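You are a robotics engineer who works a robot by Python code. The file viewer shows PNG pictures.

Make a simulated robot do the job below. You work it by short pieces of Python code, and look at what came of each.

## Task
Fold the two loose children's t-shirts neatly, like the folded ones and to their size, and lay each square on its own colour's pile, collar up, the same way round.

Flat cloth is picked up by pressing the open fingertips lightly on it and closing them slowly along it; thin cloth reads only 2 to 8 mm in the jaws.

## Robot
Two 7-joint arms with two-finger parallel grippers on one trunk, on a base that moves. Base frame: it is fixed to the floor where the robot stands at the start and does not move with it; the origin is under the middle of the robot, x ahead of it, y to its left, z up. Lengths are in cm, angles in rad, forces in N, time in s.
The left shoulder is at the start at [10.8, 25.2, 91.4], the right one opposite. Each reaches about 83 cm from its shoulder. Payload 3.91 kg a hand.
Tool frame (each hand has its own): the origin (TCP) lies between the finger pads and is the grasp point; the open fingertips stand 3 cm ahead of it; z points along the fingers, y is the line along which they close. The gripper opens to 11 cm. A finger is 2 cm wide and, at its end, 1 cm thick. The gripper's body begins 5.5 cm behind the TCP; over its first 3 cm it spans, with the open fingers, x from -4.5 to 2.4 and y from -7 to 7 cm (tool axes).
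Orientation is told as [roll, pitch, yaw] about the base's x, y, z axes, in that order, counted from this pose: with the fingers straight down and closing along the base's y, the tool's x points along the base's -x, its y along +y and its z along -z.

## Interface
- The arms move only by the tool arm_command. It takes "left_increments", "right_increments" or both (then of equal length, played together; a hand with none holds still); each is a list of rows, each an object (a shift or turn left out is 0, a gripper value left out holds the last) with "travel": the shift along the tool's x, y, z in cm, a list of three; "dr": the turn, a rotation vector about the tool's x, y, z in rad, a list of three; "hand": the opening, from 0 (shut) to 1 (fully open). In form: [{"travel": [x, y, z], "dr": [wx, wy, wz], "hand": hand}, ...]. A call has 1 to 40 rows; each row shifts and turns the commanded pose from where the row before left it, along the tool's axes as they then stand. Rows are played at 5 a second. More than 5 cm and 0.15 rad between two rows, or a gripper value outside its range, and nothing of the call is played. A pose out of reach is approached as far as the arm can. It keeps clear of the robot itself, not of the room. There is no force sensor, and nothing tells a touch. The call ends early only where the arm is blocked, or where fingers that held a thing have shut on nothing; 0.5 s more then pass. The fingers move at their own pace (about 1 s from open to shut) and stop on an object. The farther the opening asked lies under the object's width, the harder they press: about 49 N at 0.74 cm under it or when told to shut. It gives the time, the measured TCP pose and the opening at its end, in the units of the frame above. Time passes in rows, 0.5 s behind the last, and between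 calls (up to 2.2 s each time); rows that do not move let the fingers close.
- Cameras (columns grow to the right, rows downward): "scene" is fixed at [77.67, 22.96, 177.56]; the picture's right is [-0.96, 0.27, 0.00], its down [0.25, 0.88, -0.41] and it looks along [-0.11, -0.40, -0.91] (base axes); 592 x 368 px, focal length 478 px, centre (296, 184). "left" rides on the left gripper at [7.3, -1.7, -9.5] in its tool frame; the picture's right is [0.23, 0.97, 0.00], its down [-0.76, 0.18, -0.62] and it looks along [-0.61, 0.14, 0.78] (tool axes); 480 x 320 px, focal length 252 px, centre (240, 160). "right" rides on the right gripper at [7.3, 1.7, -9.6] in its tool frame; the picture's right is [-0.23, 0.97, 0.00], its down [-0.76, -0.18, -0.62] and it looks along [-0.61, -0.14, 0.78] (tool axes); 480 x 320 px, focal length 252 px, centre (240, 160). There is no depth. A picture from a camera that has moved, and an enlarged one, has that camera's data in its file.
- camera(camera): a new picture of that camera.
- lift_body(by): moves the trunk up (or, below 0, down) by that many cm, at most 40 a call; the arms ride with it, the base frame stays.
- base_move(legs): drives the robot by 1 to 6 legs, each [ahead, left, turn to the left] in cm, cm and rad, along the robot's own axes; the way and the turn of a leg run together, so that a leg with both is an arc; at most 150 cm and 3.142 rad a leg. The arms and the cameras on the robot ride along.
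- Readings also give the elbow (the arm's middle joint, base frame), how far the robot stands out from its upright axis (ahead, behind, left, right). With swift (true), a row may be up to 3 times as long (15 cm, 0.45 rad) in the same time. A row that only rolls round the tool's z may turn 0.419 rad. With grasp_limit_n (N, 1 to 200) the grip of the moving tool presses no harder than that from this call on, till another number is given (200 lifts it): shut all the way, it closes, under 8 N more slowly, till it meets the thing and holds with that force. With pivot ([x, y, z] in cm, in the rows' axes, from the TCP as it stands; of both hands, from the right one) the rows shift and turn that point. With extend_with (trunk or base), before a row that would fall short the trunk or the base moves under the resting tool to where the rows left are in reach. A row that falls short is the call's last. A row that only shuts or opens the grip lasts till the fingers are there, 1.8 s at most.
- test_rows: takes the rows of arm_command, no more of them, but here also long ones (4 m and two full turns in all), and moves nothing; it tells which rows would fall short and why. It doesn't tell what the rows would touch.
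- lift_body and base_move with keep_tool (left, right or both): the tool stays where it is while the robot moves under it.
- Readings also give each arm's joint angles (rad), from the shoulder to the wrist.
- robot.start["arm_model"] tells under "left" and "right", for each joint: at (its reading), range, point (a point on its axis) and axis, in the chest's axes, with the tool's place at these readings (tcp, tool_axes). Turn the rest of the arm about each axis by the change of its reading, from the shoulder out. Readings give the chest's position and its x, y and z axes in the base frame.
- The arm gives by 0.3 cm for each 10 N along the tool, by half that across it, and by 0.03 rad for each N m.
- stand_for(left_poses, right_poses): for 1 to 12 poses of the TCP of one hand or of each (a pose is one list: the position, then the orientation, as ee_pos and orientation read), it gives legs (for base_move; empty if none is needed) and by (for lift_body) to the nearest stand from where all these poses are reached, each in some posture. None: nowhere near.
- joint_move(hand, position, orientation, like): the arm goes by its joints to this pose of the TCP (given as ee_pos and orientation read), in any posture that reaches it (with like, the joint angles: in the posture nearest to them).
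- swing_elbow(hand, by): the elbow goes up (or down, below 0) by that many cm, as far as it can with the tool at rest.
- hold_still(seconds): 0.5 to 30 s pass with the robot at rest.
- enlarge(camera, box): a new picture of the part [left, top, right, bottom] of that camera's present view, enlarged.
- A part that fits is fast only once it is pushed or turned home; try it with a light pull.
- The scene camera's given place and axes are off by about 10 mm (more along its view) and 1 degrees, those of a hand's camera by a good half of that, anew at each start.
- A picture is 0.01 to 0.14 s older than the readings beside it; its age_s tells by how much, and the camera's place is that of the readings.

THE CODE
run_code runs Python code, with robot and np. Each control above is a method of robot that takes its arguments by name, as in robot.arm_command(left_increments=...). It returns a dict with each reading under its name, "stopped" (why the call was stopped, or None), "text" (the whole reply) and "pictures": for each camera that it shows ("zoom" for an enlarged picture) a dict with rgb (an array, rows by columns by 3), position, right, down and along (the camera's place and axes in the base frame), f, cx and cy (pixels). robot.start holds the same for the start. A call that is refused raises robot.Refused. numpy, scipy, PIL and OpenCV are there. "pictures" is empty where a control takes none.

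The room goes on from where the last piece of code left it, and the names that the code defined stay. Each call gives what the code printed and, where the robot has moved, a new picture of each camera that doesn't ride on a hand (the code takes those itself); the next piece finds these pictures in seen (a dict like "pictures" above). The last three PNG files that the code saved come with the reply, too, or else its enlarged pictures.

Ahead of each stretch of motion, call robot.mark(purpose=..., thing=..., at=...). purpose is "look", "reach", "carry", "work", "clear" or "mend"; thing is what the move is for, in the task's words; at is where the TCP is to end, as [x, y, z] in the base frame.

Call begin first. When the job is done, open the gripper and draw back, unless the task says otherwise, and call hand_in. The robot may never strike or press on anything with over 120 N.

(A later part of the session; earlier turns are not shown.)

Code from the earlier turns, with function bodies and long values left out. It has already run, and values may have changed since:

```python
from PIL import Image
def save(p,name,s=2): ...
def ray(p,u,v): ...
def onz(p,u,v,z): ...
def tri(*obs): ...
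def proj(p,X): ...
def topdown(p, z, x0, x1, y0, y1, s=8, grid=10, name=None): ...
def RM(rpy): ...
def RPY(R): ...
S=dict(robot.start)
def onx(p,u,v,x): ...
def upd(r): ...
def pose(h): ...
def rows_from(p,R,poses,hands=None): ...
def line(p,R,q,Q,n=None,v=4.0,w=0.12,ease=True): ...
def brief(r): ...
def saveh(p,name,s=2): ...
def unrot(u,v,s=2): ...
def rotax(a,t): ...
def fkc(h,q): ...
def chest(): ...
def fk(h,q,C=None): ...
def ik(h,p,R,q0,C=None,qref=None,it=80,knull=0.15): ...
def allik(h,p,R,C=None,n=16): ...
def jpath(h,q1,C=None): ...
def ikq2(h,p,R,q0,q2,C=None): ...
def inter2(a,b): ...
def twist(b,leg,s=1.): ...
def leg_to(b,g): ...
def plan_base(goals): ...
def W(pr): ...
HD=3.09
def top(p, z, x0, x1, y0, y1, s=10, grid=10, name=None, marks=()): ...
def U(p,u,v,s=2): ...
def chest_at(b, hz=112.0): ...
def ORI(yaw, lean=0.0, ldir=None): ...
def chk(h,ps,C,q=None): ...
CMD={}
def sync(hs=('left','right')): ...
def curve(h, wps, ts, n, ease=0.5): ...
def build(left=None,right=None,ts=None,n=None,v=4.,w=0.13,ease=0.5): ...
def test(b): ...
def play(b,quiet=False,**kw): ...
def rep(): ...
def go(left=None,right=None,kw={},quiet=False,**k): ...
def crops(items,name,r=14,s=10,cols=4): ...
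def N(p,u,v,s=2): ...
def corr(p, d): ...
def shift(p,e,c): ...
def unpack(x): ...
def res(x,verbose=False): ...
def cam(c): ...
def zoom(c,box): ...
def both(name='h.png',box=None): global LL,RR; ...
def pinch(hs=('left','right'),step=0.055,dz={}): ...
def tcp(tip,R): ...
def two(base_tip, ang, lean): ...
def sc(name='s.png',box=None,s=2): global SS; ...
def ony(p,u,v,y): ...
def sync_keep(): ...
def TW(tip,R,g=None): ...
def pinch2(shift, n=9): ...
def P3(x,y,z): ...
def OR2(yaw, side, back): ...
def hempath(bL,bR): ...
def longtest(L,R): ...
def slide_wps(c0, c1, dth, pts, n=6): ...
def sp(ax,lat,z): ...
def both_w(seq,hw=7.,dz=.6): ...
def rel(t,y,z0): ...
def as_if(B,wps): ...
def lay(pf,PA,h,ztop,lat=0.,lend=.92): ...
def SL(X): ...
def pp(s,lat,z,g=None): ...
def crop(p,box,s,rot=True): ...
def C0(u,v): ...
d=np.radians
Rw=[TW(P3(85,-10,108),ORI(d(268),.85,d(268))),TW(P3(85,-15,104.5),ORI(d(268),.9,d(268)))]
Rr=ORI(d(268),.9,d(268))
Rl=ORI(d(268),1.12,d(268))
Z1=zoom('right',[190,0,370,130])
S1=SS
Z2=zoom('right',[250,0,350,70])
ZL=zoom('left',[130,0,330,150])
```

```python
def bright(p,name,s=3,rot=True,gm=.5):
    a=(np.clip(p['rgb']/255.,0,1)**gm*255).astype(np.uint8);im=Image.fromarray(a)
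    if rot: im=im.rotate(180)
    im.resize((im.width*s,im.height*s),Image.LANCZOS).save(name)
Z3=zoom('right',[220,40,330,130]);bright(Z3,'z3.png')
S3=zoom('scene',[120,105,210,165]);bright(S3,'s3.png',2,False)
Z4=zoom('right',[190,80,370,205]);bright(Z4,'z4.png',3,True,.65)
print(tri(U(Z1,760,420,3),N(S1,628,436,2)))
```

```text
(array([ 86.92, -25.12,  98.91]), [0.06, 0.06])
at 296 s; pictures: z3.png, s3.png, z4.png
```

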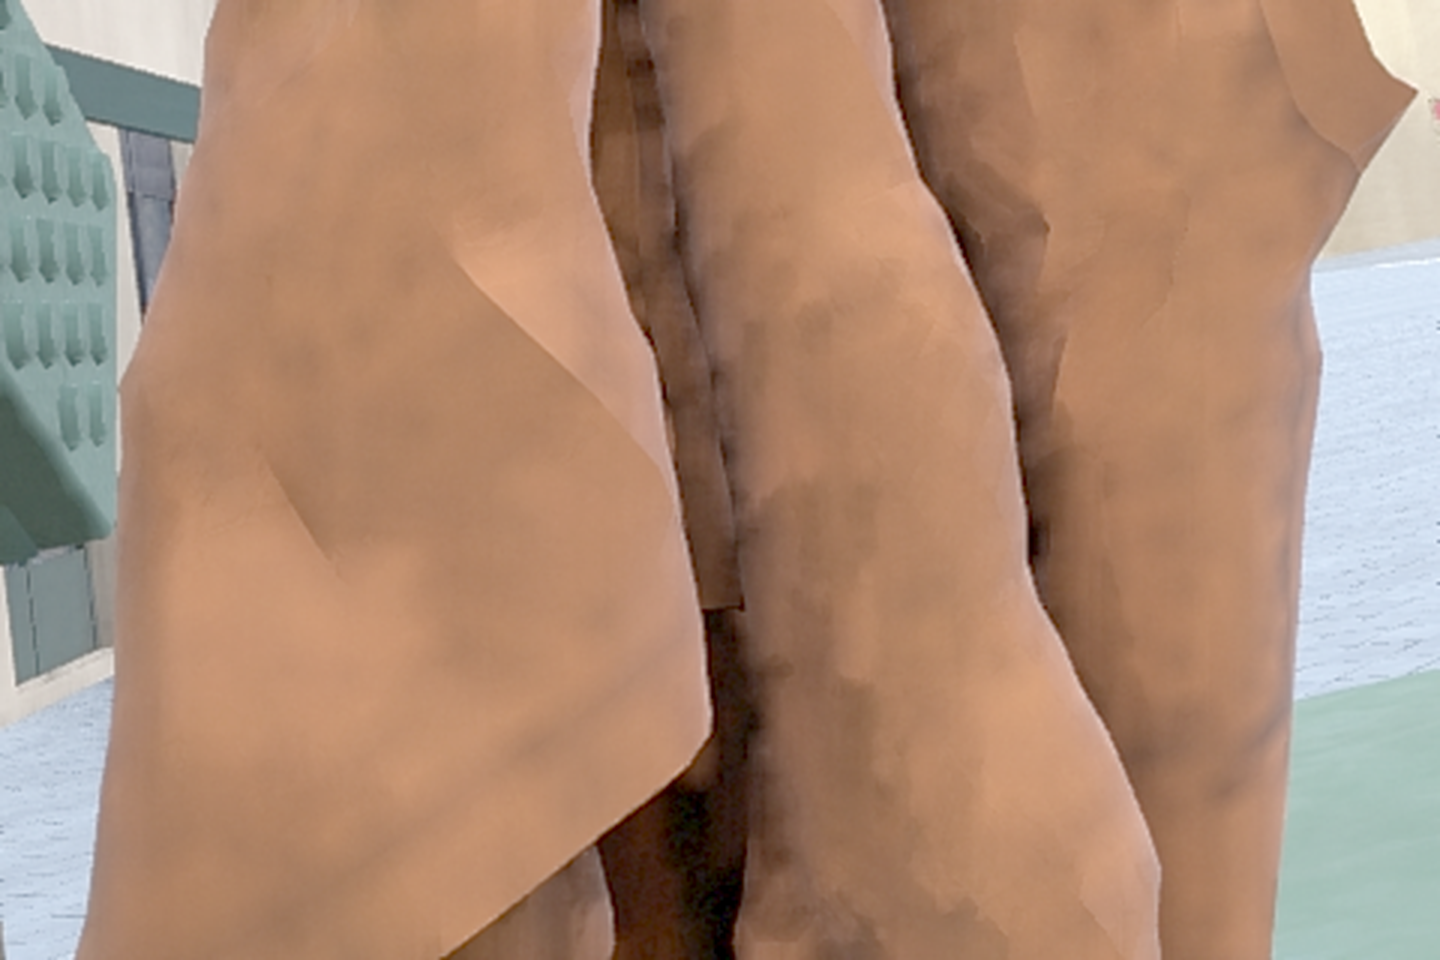

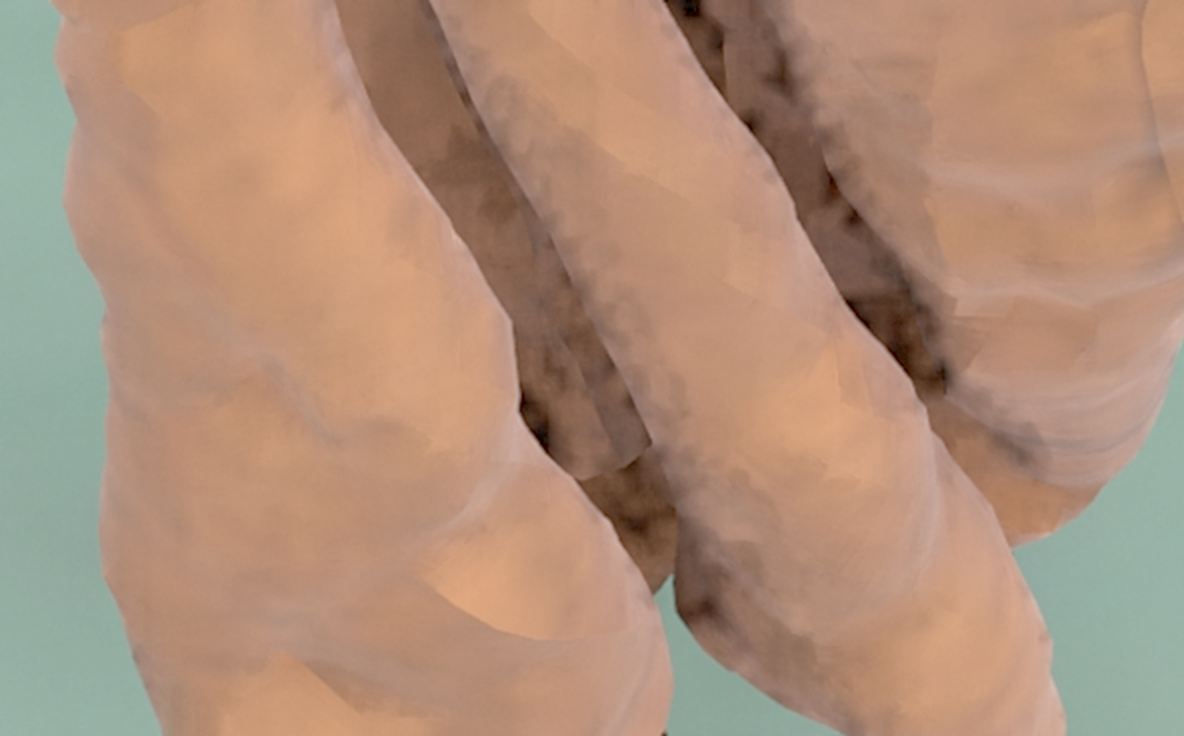

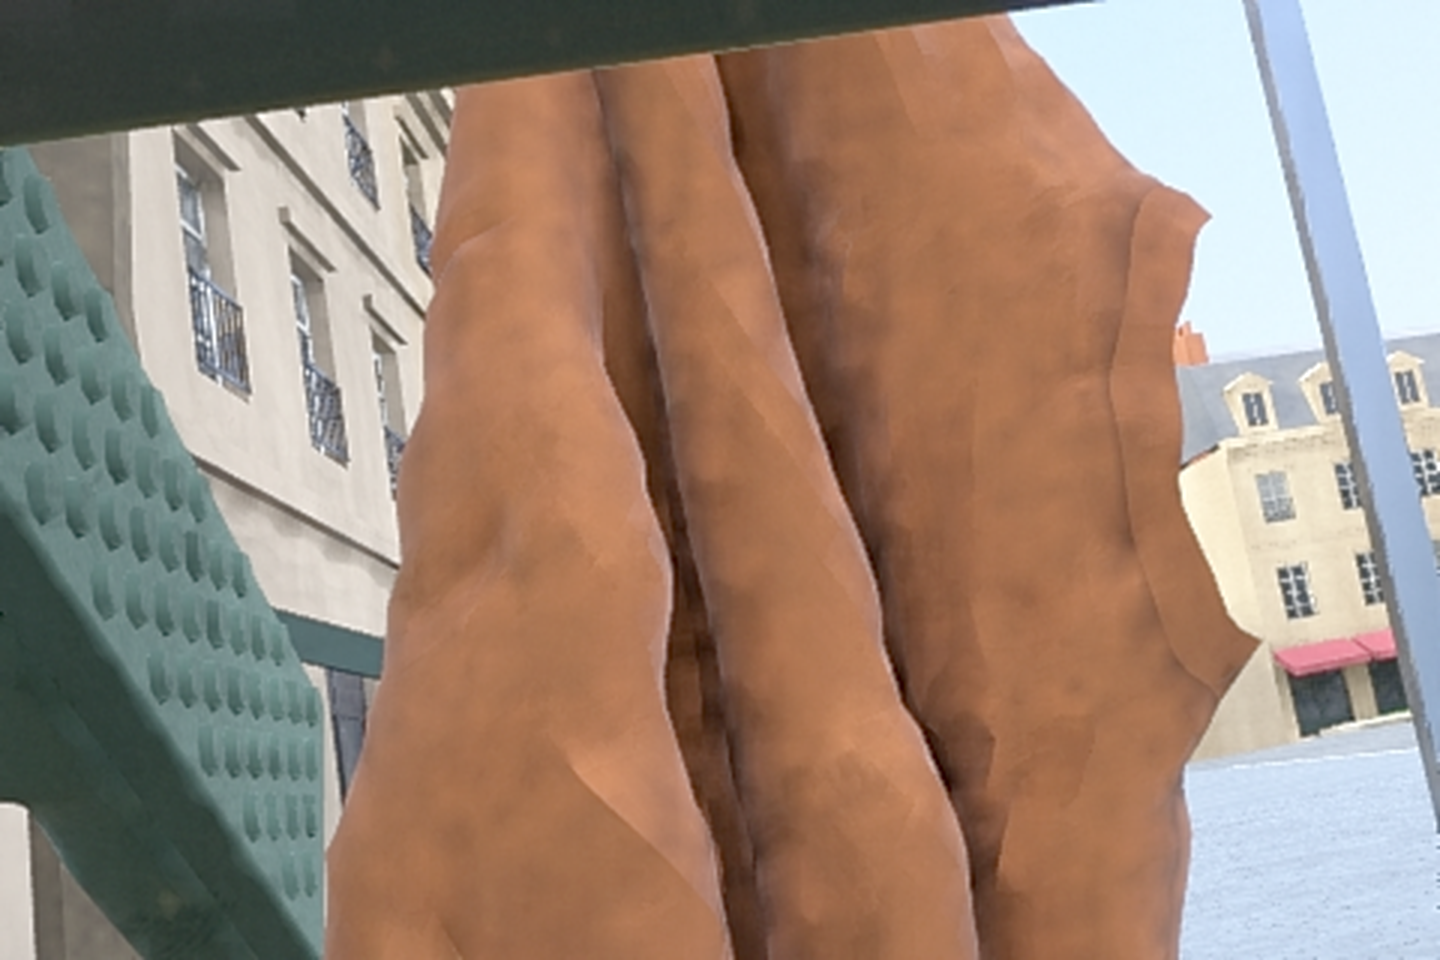

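```python
print(tri(U(Z3,742,606,3),N(S3,650,443,2)),tri(U(Z3,706,609,3),N(S3,600,472,2)))
RC=ORI(d(300),1.35,d(300));CH=P3(86.7,-23.0,100.6)
pre=CH-6*RC[:,2]
robot.mark(purpose='reach',thing='orange t-shirt hem corner',at=[float(a) for a in tcp(pre,RC)])
go(None,[TW(pre,RC,.15)],v=3.5)
Z5=zoom('right',[110,0,400,190]);bright(Z5,'z5.png',3,True,.65)
S4=zoom('scene',[100,105,230,195]);bright(S4,'s4.png',2,False,.65)
```

```text
(array([ 86.52, -25.43,  98.82]), [0.1, 0.1]) (array([ 87.16, -25.06,  98.94]), [0.05, 0.05])
7 rows: every row is in reach
left [ 85.89 -28.03 132.86] off [ 0.    0.01 -0.01] rot [ 0.002 -0.001  0.002] w 0.25 q [ 2.82  0.59 -1.48  1.22  1.82 -2.01 -0.83]
right [ 82.33 -15.36 102.58] off [0.02 0.03 0.01] rot [ 0.001 -0.004 -0.   ] w 1.67 q [ 1.82 -0.18 -0.85  0.54  2.13 -1.6  -1.44]
t 298.0 chest [133.49, -4.31, 112.02]
at 298 s; pictures: scene, z5.png, s4.png
```

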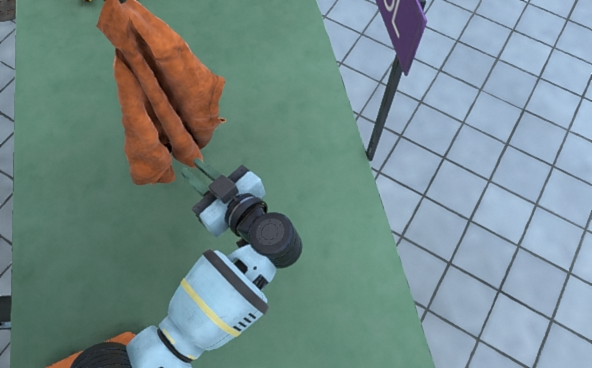

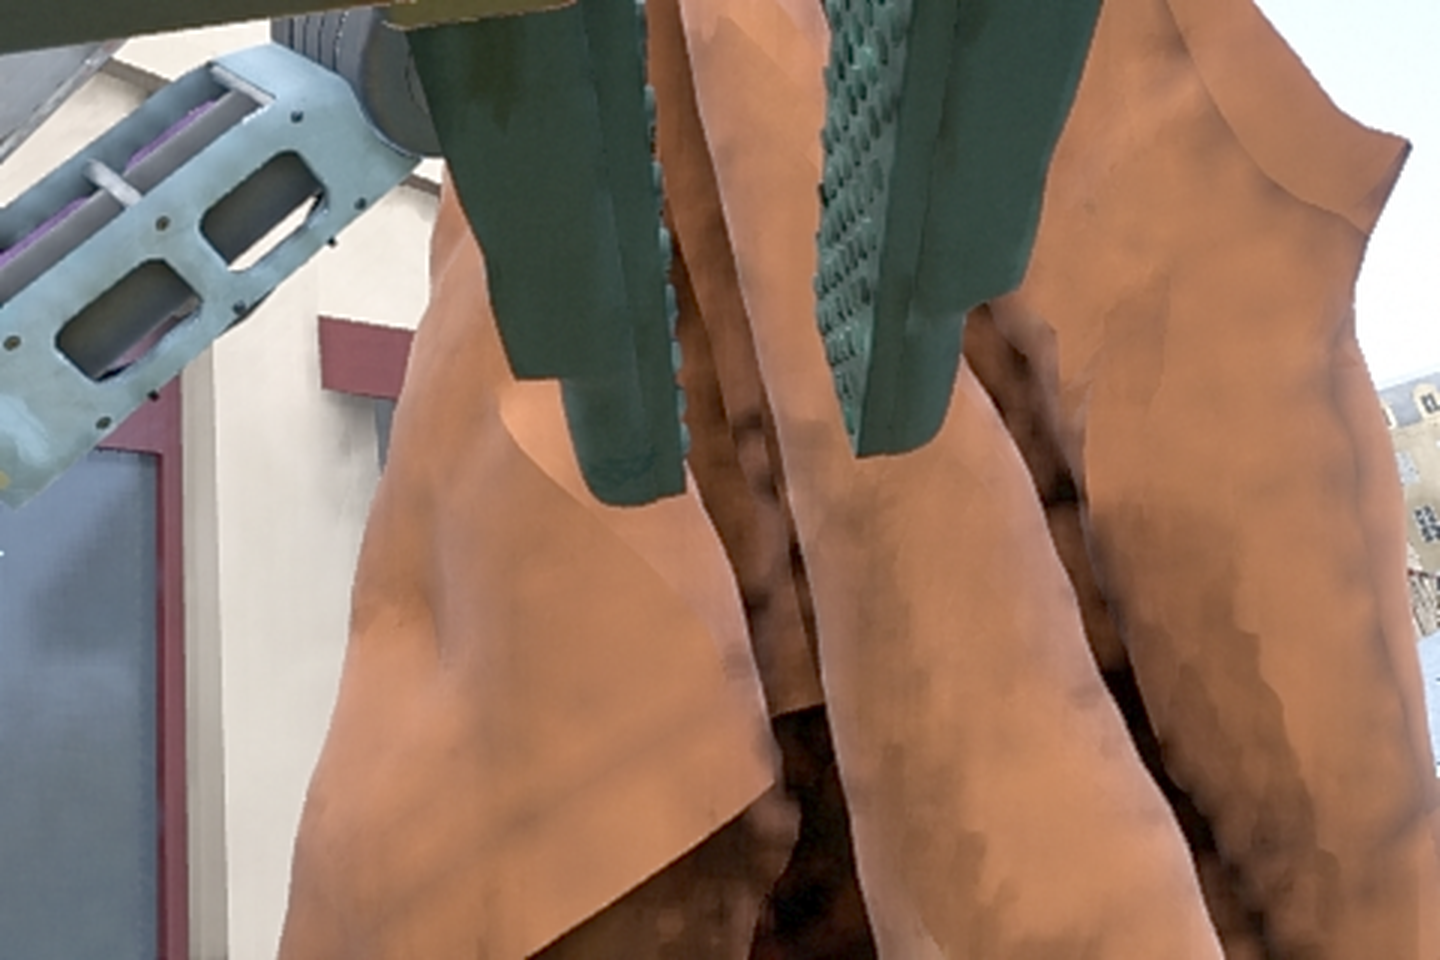

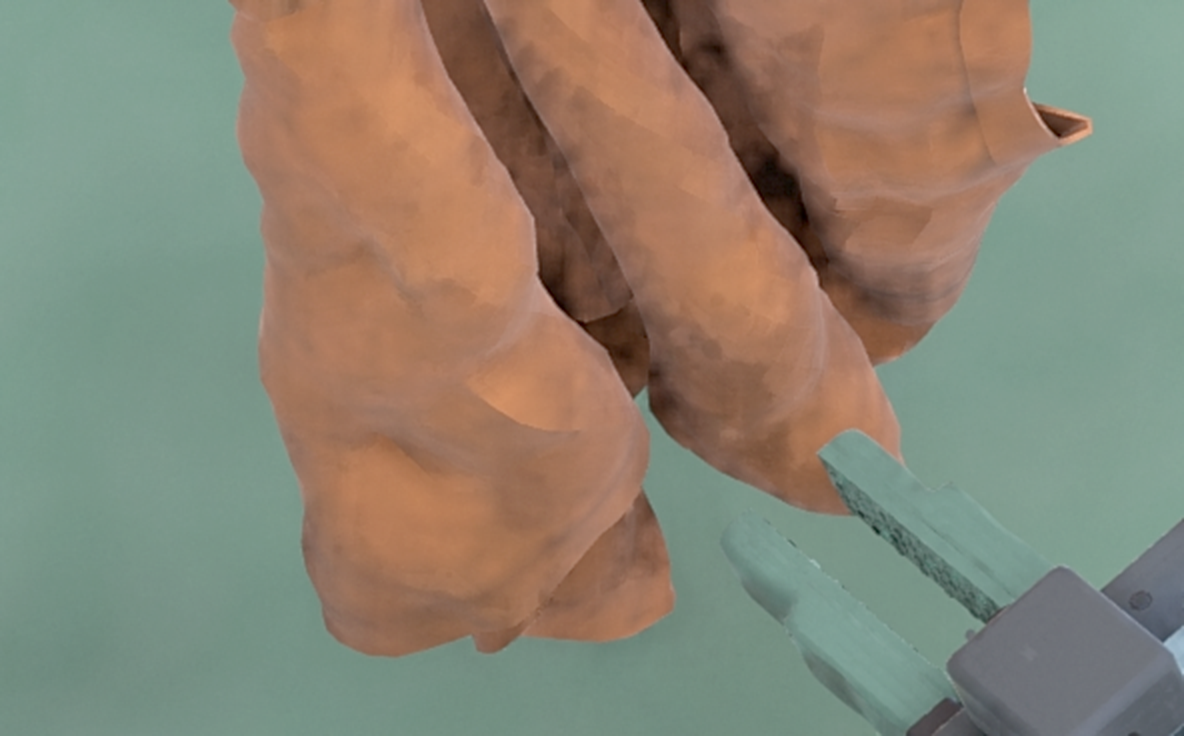

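```python
def sil(p,pts,s=3):
    for nm,(u,v) in pts.items(): print(nm,[ony(*U(p,u,v,s),y).tolist() for y in(-20,-22,-24,-26)])
sil(Z3,dict(curl=(690,540),p2in=(738,520),p2out=(1025,520)))
sil(Z5,dict(curl=(750,640),p2in=(815,620),p2out=(1085,620),hemL=(772,715),hemR=(825,705)))
print('curl corner',tri(U(Z3,693,768,3),U(Z5,773,785,3)))
print('crease0',tri(U(Z3,456,257,3),U(Z5,503,410,3)))
print('collar',tri(U(Z3,1416,93,3),U(Z5,1410,146,3)))
for P in([87.16,-25.06,98.94],[86.52,-25.43,98.82]): print((np.array([480,320])-proj(Z5,P))*3)
```

```text
curl [[87.1, -20.0, 100.2], [87.2, -22.0, 100.1], [87.2, -24.0, 99.9], [87.2, -26.0, 99.8]]
p2in [[86.5, -20.0, 100.3], [86.5, -22.0, 100.2], [86.5, -24.0, 100.1], [86.5, -26.0, 99.9]]
p2out [[83.1, -20.0, 99.6], [82.9, -22.0, 99.5], [82.7, -24.0, 99.3], [82.5, -26.0, 99.1]]
curl [[85.5, -20.0, 99.6], [86.5, -22.0, 99.9], [87.6, -24.0, 100.1], [88.6, -26.0, 100.3]]
p2in [[84.6, -20.0, 99.7], [85.5, -22.0, 99.9], [86.4, -24.0, 100.1], [87.3, -26.0, 100.3]]
p2out [[81.5, -20.0, 98.9], [81.9, -22.0, 99.0], [82.4, -24.0, 99.1], [82.8, -26.0, 99.2]]
hemL [[85.4, -20.0, 98.8], [86.4, -22.0, 98.9], [87.4, -24.0, 98.9], [88.4, -26.0, 99.0]]
hemR [[84.7, -20.0, 98.7], [85.6, -22.0, 98.8], [86.5, -24.0, 98.9], [87.4, -26.0, 99.0]]
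curl corner (array([ 87.45, -23.36,  97.6 ]), [0.43, 0.43])
crease0 (array([ 89.48, -21.06, 104.  ]), [0.04, 0.04])
collar (array([ 75.98, -24.09, 104.  ]), [0.03, 0.03])
[816.42930768 707.05398545]
[863.35456179 704.47484322]
at 298 s; pictures: none, as the robot has not moved
```

```python
b=np.array(S['robot x, y, heading'])
robot.mark(purpose='reach',thing='orange t-shirt hem corner',at=[float(a) for a in CMD['right'][0]])
r=upd(robot.base_move(legs=[leg_to(b,[139,-20,HD])],keep_tool='both'));print(r['stopped']);sync();rep();print(S['robot x, y, heading'])
for az in(315,330):
    RC=ORI(d(az),1.35,d(az));longtest(None,[TW(P3(86,-25,100.6),RC),TW(P3(84,-28,100.6),RC)])
Z5=zoom('right',[110,0,400,190]);bright(Z5,'z5.png',3,True,.65)
S4=zoom('scene',[100,105,230,195]);bright(S4,'s4.png',2,False,.65)
```

```text
None
left [ 85.92 -27.77 132.91] off [0. 0. 0.] rot [0. 0. 0.] w 0.25 q [ 2.81  0.26 -1.46  1.05  1.84 -1.96 -0.65]
right [ 82.27 -15.17 102.58] off [0. 0. 0.] rot [0. 0. 0.] w 1.67 q [ 1.73  0.18 -0.83  0.86  2.23 -1.72 -1.36]
t 301.9 chest [133.79, -19.16, 111.99]
[138.85, -19.56, 3.096]
right hand would fall short: row 1, 2 (row 1: joint 6 at its end (1 is at the shoulder); short by 0.5 cm and 0.017 rad; no clear posture reaches the last pose from here; it does with the base 10.0 cm ahead and 0.0 to the left; it does with the tool turned by [-0.087, 0.087, -0.506] rad about the base axes; with extend_with the robot looks for a place from which the rows are in reach)
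right hand would fall short: row 1, 2 (row 1: joint 6 at its end (1 is at the shoulder); short by 5.0 cm and 0.297 rad; no clear posture reaches the last pose from here; it does with the base 20.0 cm ahead and 0.0 to the left; with extend_with the robot looks for a place from which the rows are in reach)
at 303 s; pictures: scene, z5.png, s4.png
```

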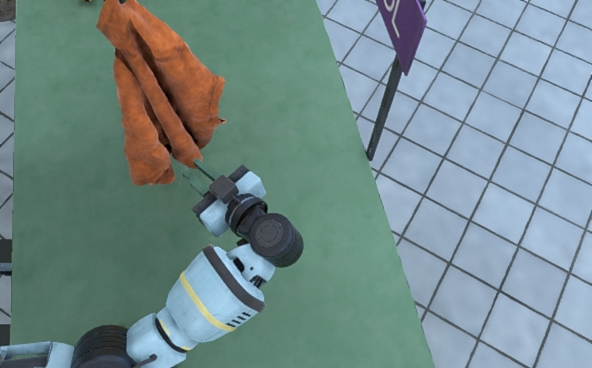

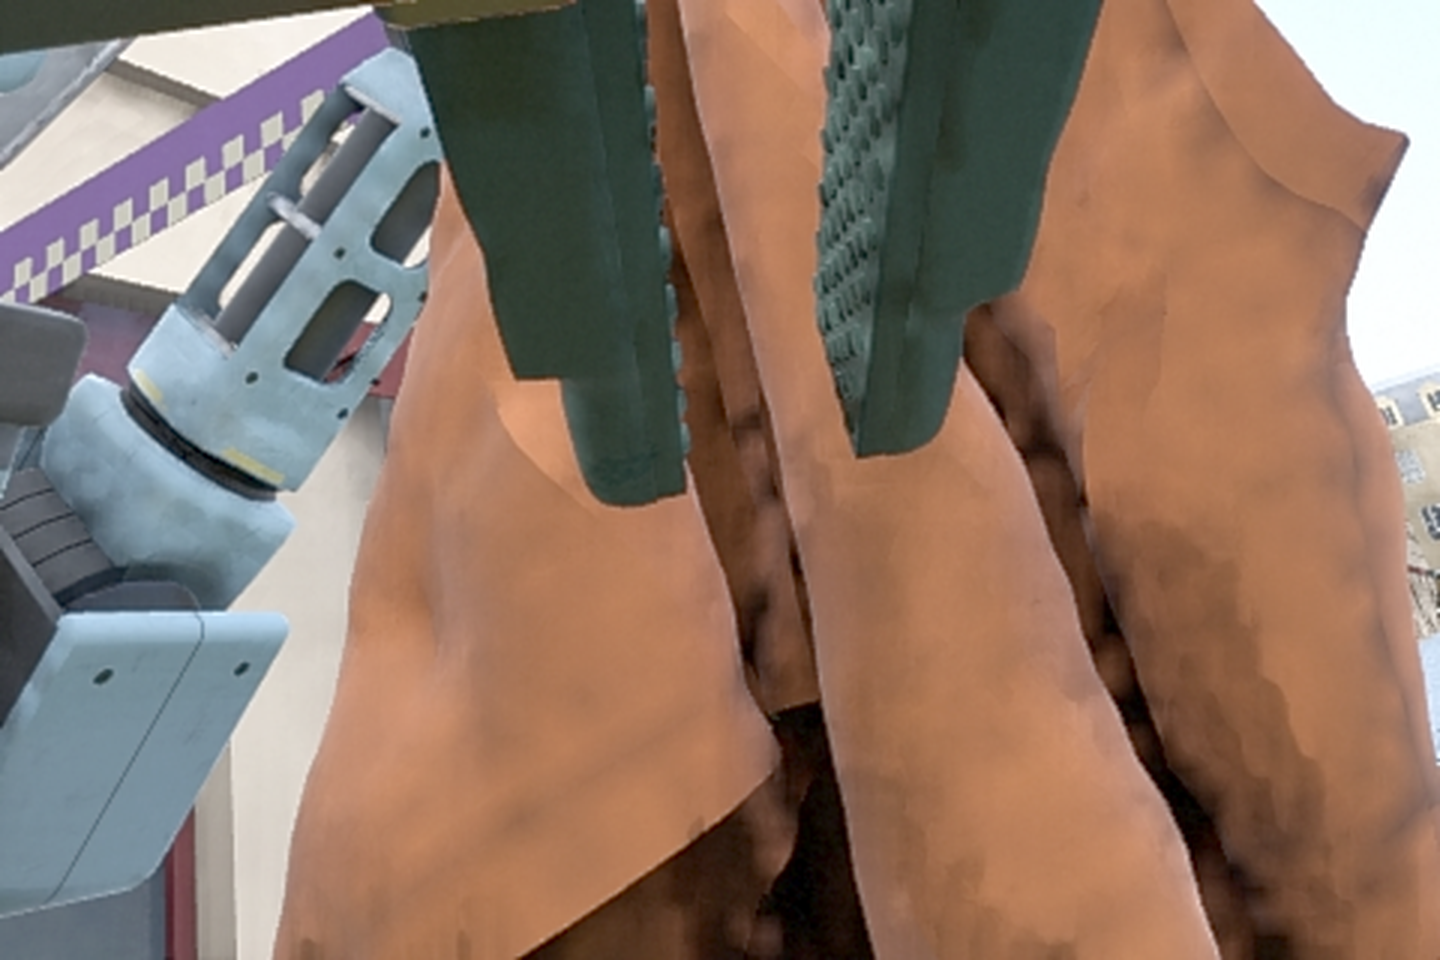

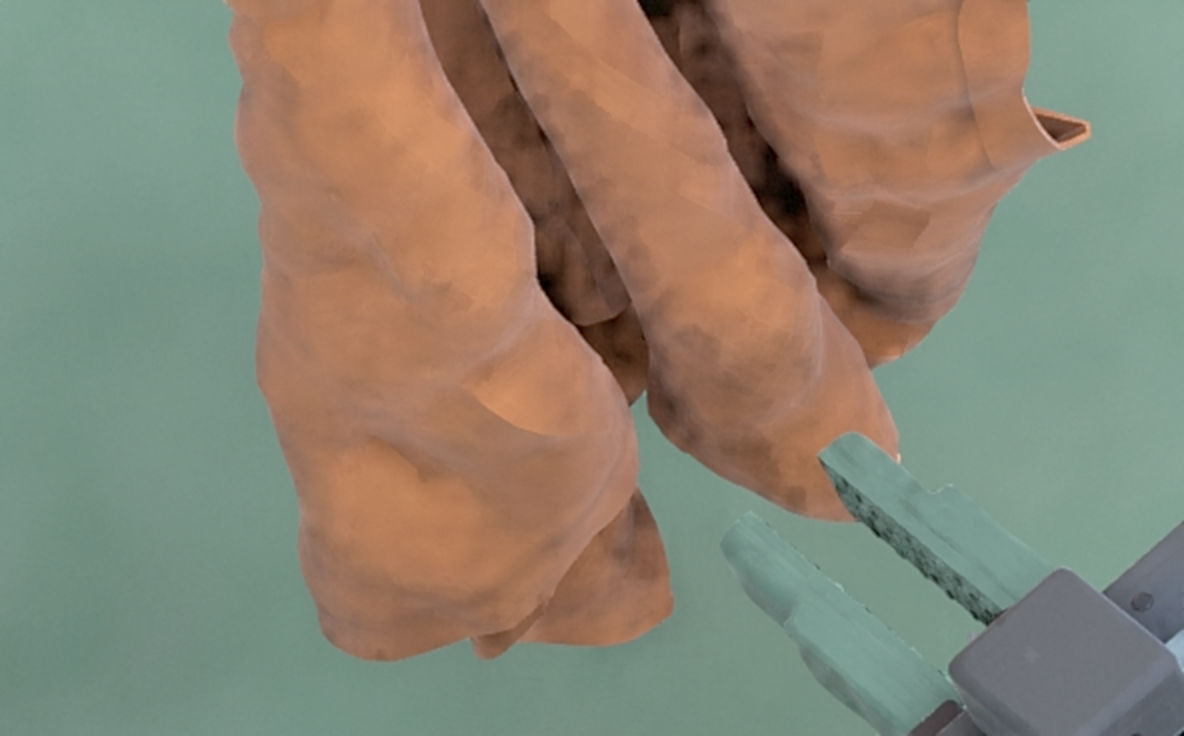

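```python
RC=ORI(d(302),1.35,d(302));side=P3(np.cos(d(212)),np.sin(d(212)),0)
T0=P3(87.2,-23.9,100.6)
robot.mark(purpose='reach',thing='orange t-shirt hem corner',at=[float(a) for a in tcp(T0+2.2*side,RC)])
go(None,[TW(T0-3.5*RC[:,2],RC,.02),TW(T0,RC,.02),TW(T0+2.3*side+.5*RC[:,2],RC,.45)],ts=[.22,.5,1],n=13)
Z5=zoom('right',[110,0,400,190]);bright(Z5,'z5.png',3,True,.65)
S4=zoom('scene',[100,105,230,195]);bright(S4,'s4.png',2,False,.65)
```

```text
13 rows: every row is in reach
left [ 85.92 -27.86 132.89] off [ 0.   -0.09 -0.02] rot [0. 0. 0.] w 0.25 q [ 2.81  0.26 -1.46  1.05  1.84 -1.96 -0.65]
right [ 83.95 -23.02 101.2 ] off [-0.01  0.03  0.05] rot [ 0.    -0.002 -0.001] w 4.98 q [ 1.7   0.03 -0.84  0.84  2.17 -1.64 -1.36]
t 305.5 chest [133.8, -19.2, 111.99]
at 306 s; pictures: scene, z5.png, s4.png
```

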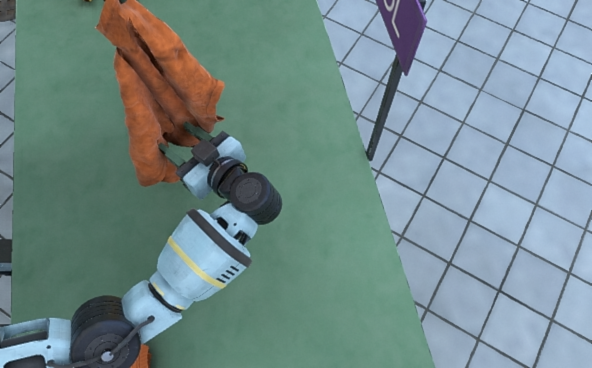

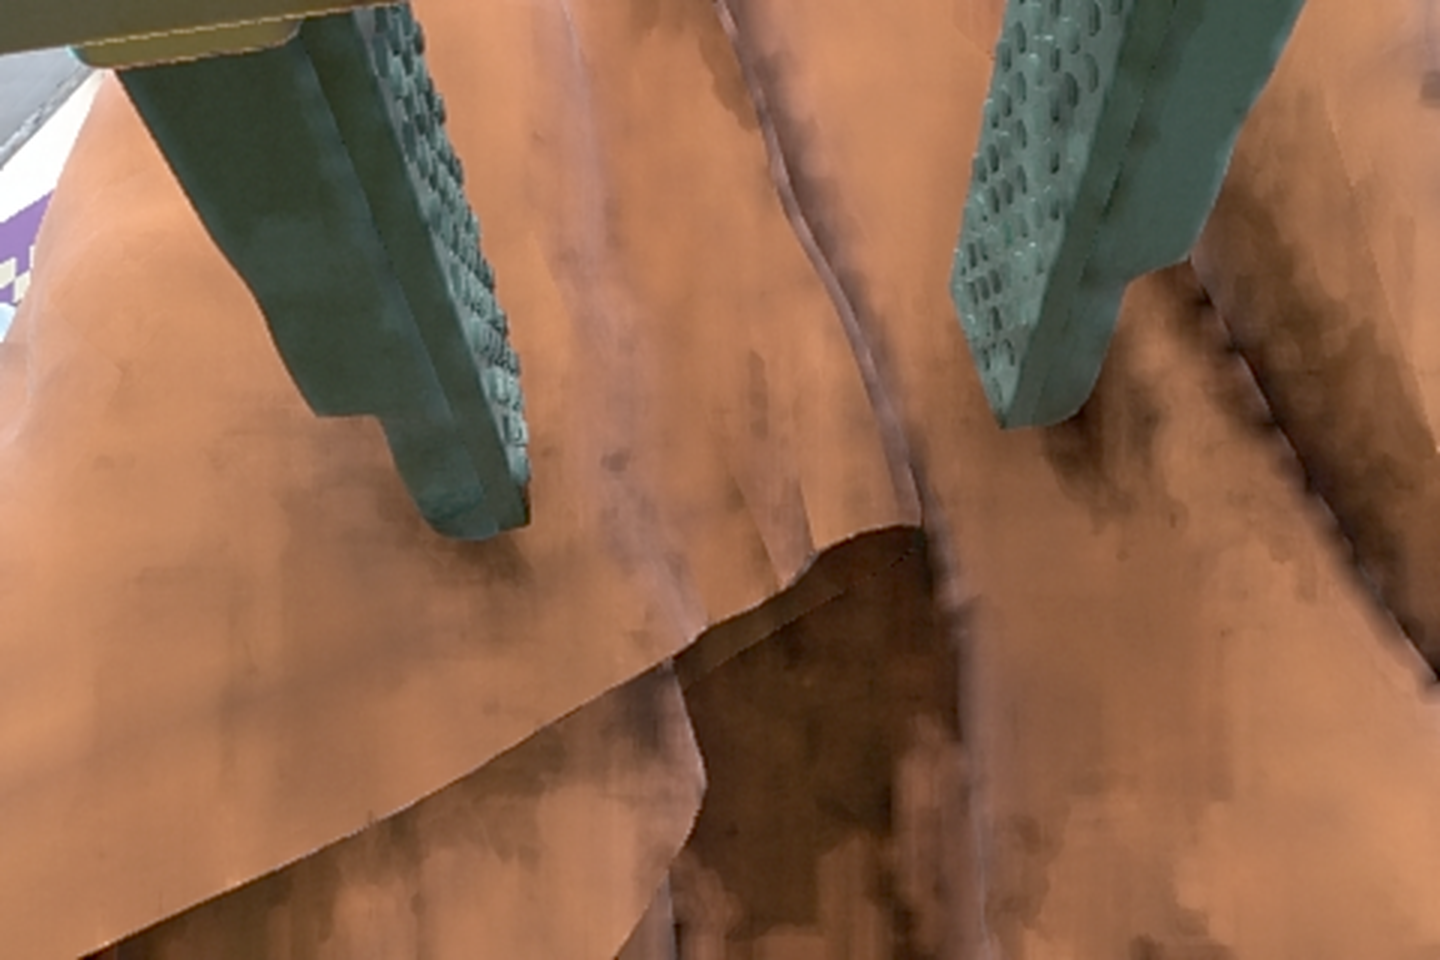

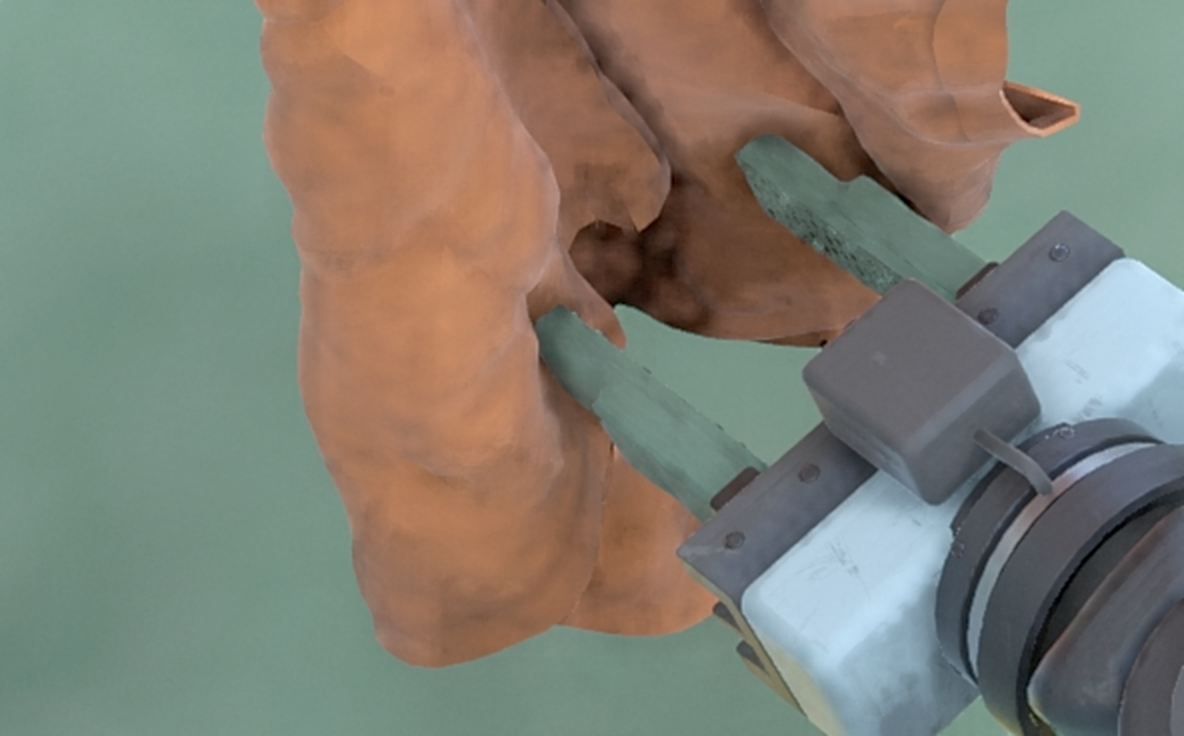

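```python
Z6=zoom('right',[170,40,330,150]);bright(Z6,'z6.png',3,True,.75)
S5=zoom('scene',[140,110,200,150]);bright(S5,'s5.png',2,False,.65)
p,R=pose('right')
for nm,a,b in [('corner',(920,525),(640,230)),('corner2',(920,525),(660,210)),('kink',(812,553),(600,220)),('hem',(705,630),(570,250)),('seam up',(850,320),(665,165)),('seam up2',(790,200),(610,80))]:
    X,e=tri(U(Z5,*a,3),N(S4,*b,2));print(nm,X,e,(R.T@(X-p)).round(2))
for nm,a,b in [('tipA',(528,522),(570,315)),('tipB',(955,290),(737,157))]:
    X,e=tri(U(Z5,*a,3),N(S4,*b,2));print(nm,X,e,(R.T@(X-p)).round(2))
print(R)
```

```text
corner [ 85.33 -27.24  98.89] [0.62, 0.62] [ 1.31 -1.07  4.71]
corner2 [ 85.08 -27.47  98.94] [0.31, 0.31] [ 1.25 -1.4   4.76]
kink [ 86.49 -27.54  99.  ] [0.25, 0.25] [ 1.02 -0.24  5.53]
hem [ 87.59 -27.14  98.48] [0.04, 0.04] [1.47 0.9  5.89]
seam up [ 84.79 -26.88 101.4 ] [0.03, 0.03] [-1.01 -1.33  3.59]
seam up2 [ 85.44 -27.8  103.63] [0.1, 0.1] [-3.43 -1.26  4.2 ]
tipA [ 87.84 -24.58  99.76] [0.19, 0.19] [0.67 2.47 3.62]
tipB [ 83.3  -26.73 101.24] [0.04, 0.04] [-0.66 -2.51  2.73]
[[-0.11355206  0.84854891  0.51678882]
 [ 0.18612733  0.52911246 -0.82788684]
 [-0.97594188  0.00218027 -0.21801995]]
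at 306 s; pictures: z6.png, s5.png
```

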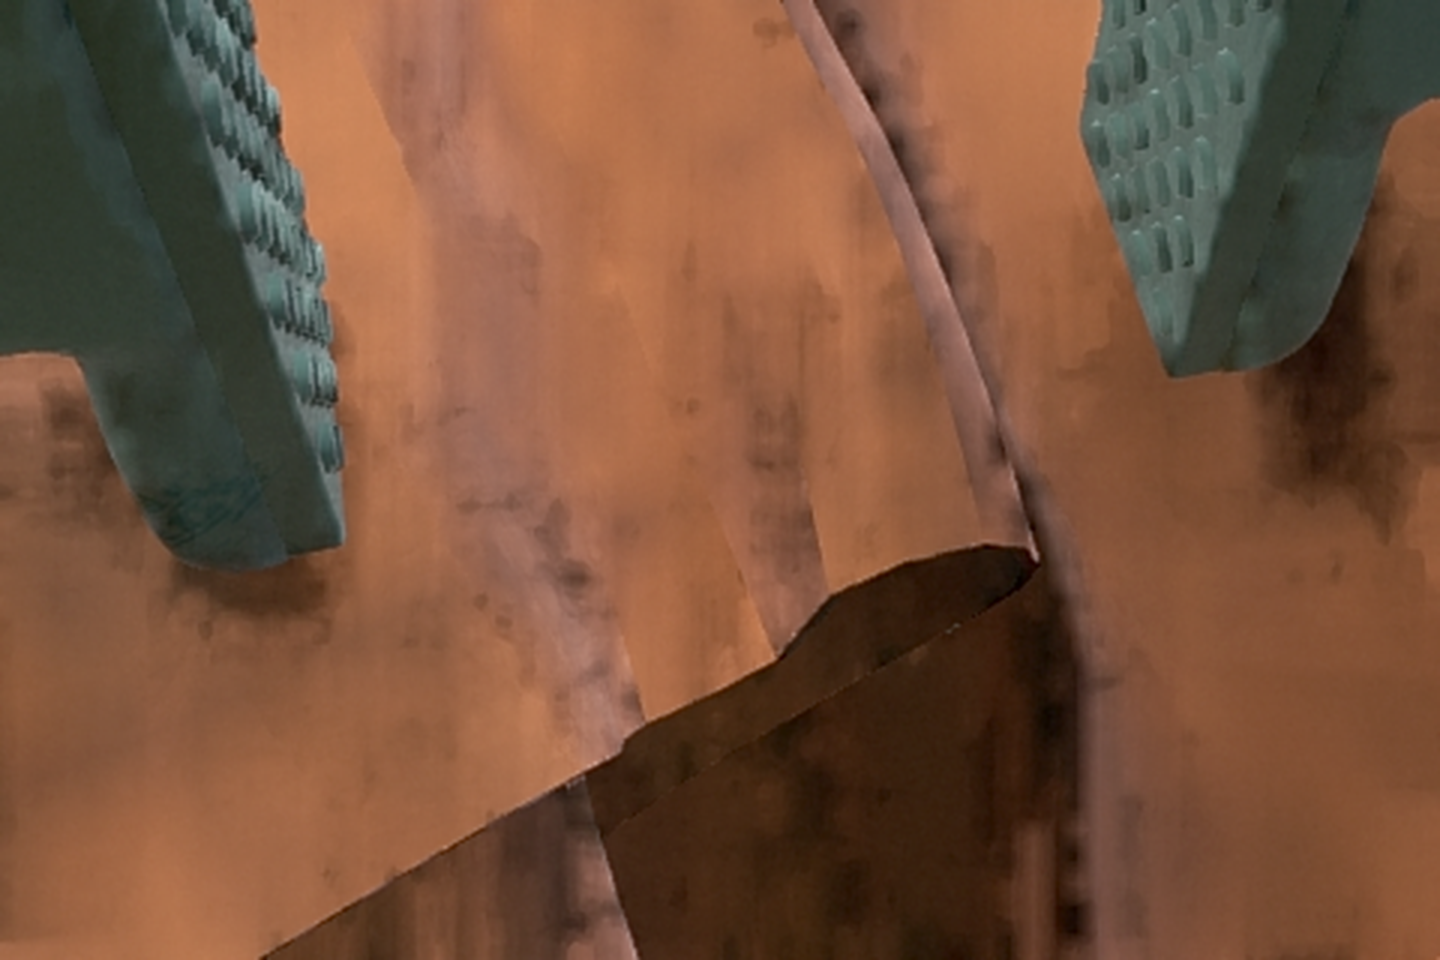

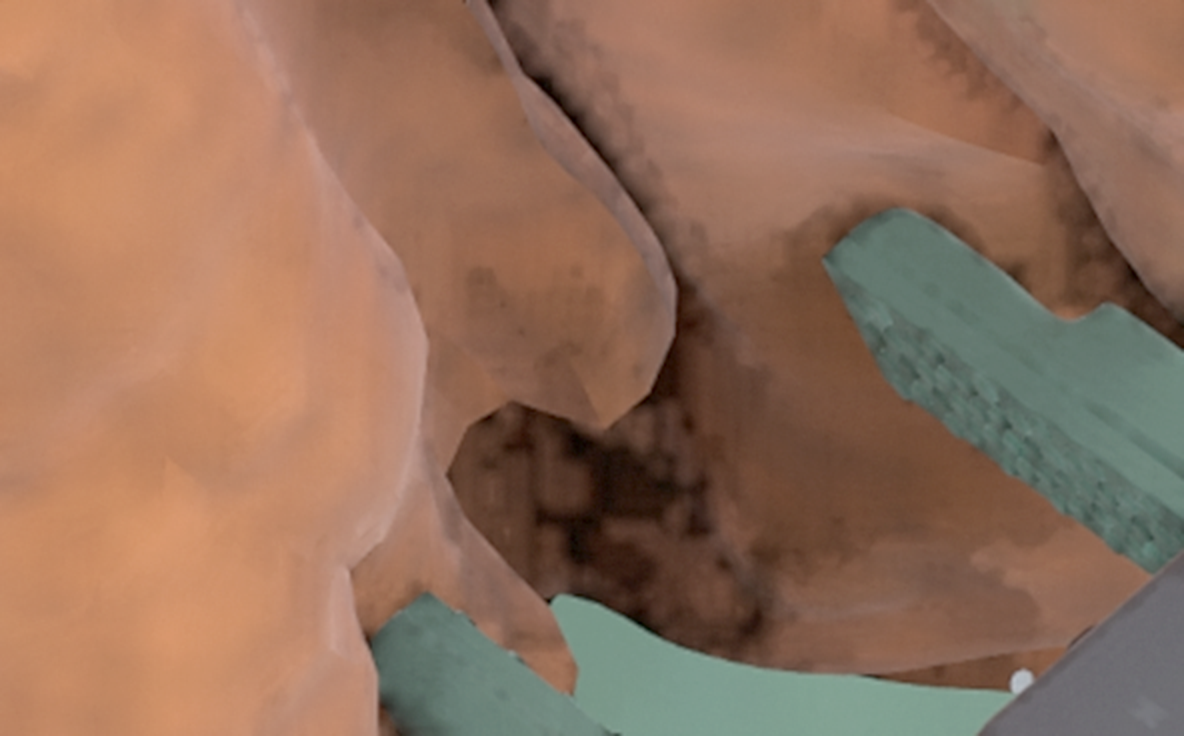

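```python
p,R=CMD['right']
w1=p+R@np.array([-.3,-.95,.6]);w2=p+R@np.array([-.5,-1.05,4.2])
robot.mark(purpose='reach',thing='orange t-shirt hem corner',at=[float(a) for a in w2])
go(None,[(w1,R,.27),(w2,R,.27)],ts=[.45,1],n=8)
Z6=zoom('right',[140,30,340,165]);bright(Z6,'z6.png',3,True,.75)
S5=zoom('scene',[130,90,220,150]);bright(S5,'s5.png',2,False,.65)
```

```text
8 rows: every row is in reach
left [ 85.92 -27.87 132.89] off [ 0.   -0.1  -0.02] rot [0. 0. 0.] w 0.25 q [ 2.81  0.26 -1.46  1.05  1.84 -1.96 -0.65]
right [ 85.29 -27.13 100.76] off [-0.01  0.04  0.04] rot [-0.    -0.005 -0.   ] w 2.89 q [ 1.7  -0.02 -0.89  0.86  2.17 -1.56 -1.35]
t 309.0 chest [133.8, -19.21, 112.0]
at 310 s; pictures: scene, z6.png, s5.png
```

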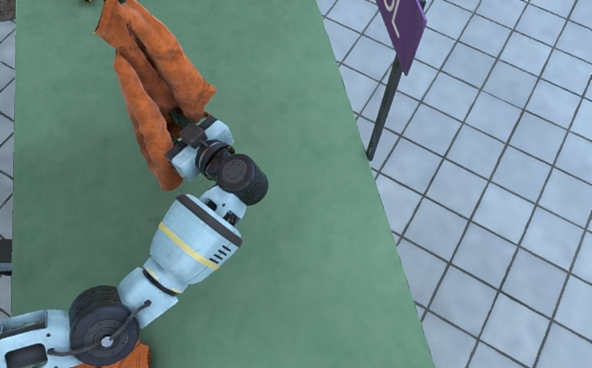

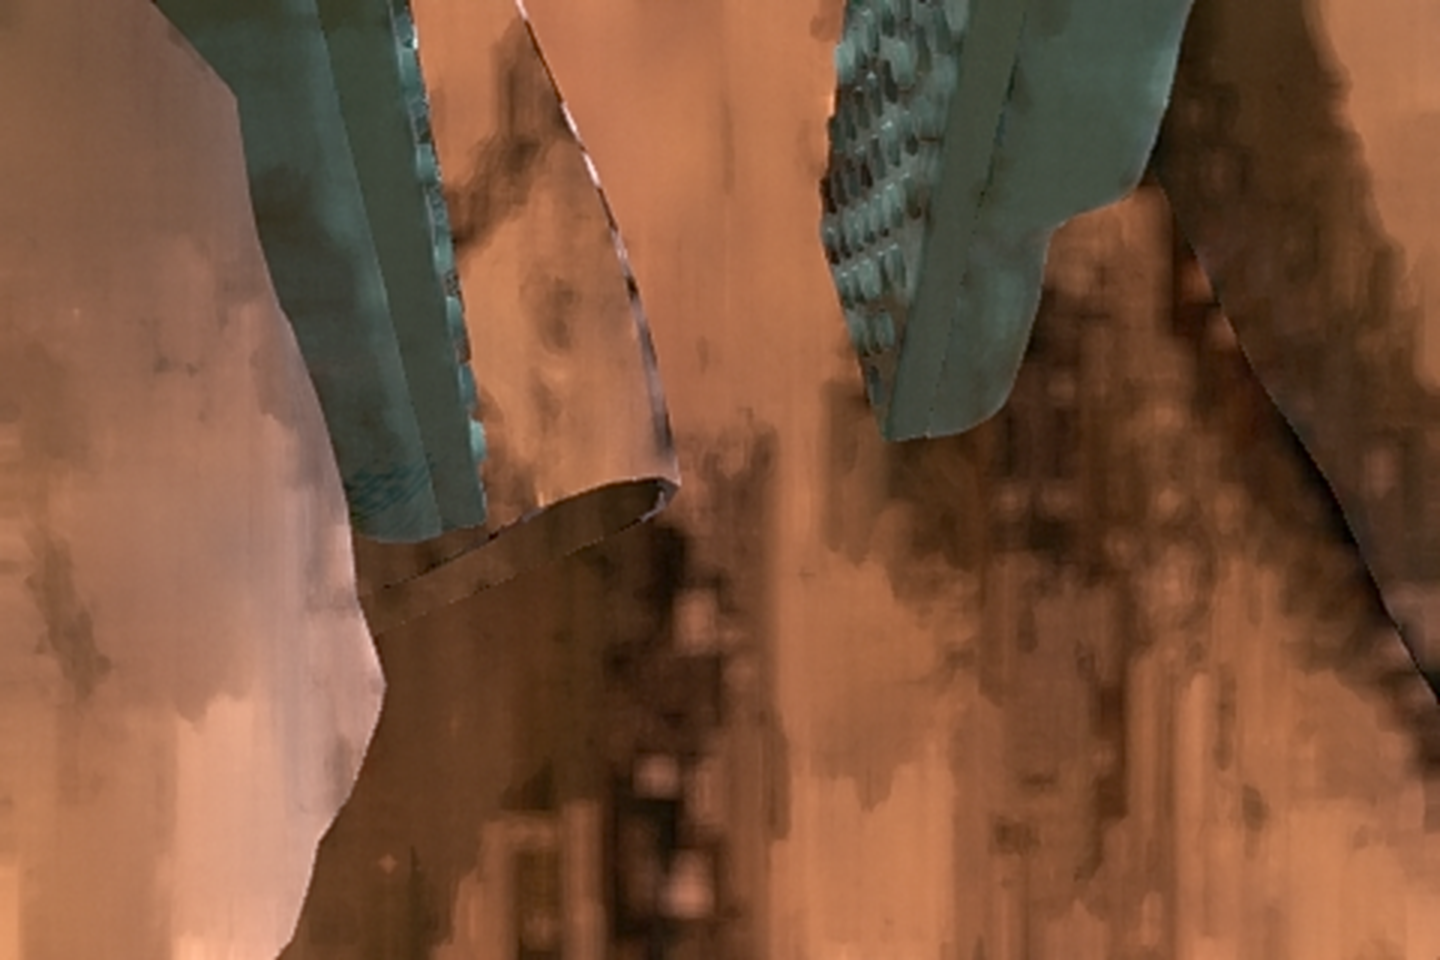

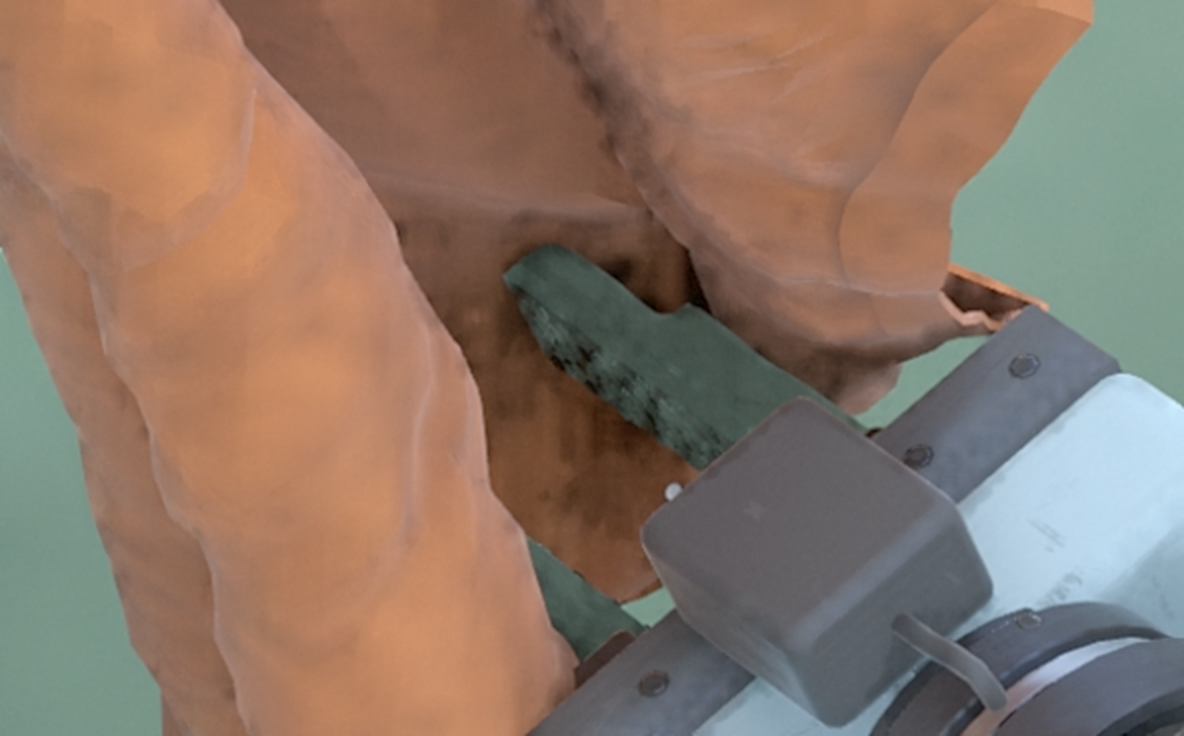

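```python
p,R=pose('right')
def toolray(P,u,v,s,h,zs=(1,2,3,4,5,6)):
    p,R=pose(h);o,dd=ray(*U(P,u,v,s));o=R.T@(o-p);dd=R.T@dd
    for z in zs:
        X=o+dd*(z-o[2])/dd[2];Wd=p+R@X;print('  ',X.round(2),Wd.round(2),'dist to left tip',np.linalg.norm(Wd-(pose('left')[0]+3*pose('left')[1][:,2])).round(2),(proj(S5,Wd)*2).round())
print('corner');toolray(Z6,678,482,3,'right')
print('tipA');toolray(Z6,486,525,3,'right',(3,));print('tipB');toolray(Z6,885,440,3,'right',(3,))
Lt=pose('left')[0]+3*pose('left')[1][:,2]
print(np.linalg.norm(Lt-[85.08,-27.47,98.94]),np.linalg.norm(Lt-[86.52,-25.43,98.82]))
Z7=zoom('right',[110,0,400,190]);bright(Z7,'z7.png',3,True,.75)
```

```text
corner
   [1.93 0.33 1.  ] [ 85.88 -27.42  98.66] dist to left tip 31.38 [541. 512.]
   [1.48 0.24 2.  ] [ 86.36 -28.39  98.89] dist to left tip 31.17 [494. 459.]
   [1.02 0.14 3.  ] [ 86.85 -29.35  99.11] dist to left tip 31.0 [448. 406.]
   [0.57 0.04 4.  ] [ 87.34 -30.31  99.34] dist to left tip 30.87 [401. 353.]
   [ 0.11 -0.05  5.  ] [ 87.82 -31.28  99.57] dist to left tip 30.78 [355. 301.]
   [-0.34 -0.15  6.  ] [ 88.31 -32.24  99.8 ] dist to left tip 30.72 [308. 248.]
tipA
   [1.06 1.57 3.  ] [ 88.06 -28.58  99.09] dist to left tip 31.1 [377. 468.]
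tipB
   [ 1.02 -1.46  3.  ] [ 85.5  -30.19  99.11] dist to left tip 31.01 [526. 340.]
31.088138090350906 31.333485342351977
at 310 s; pictures: z7.png
```

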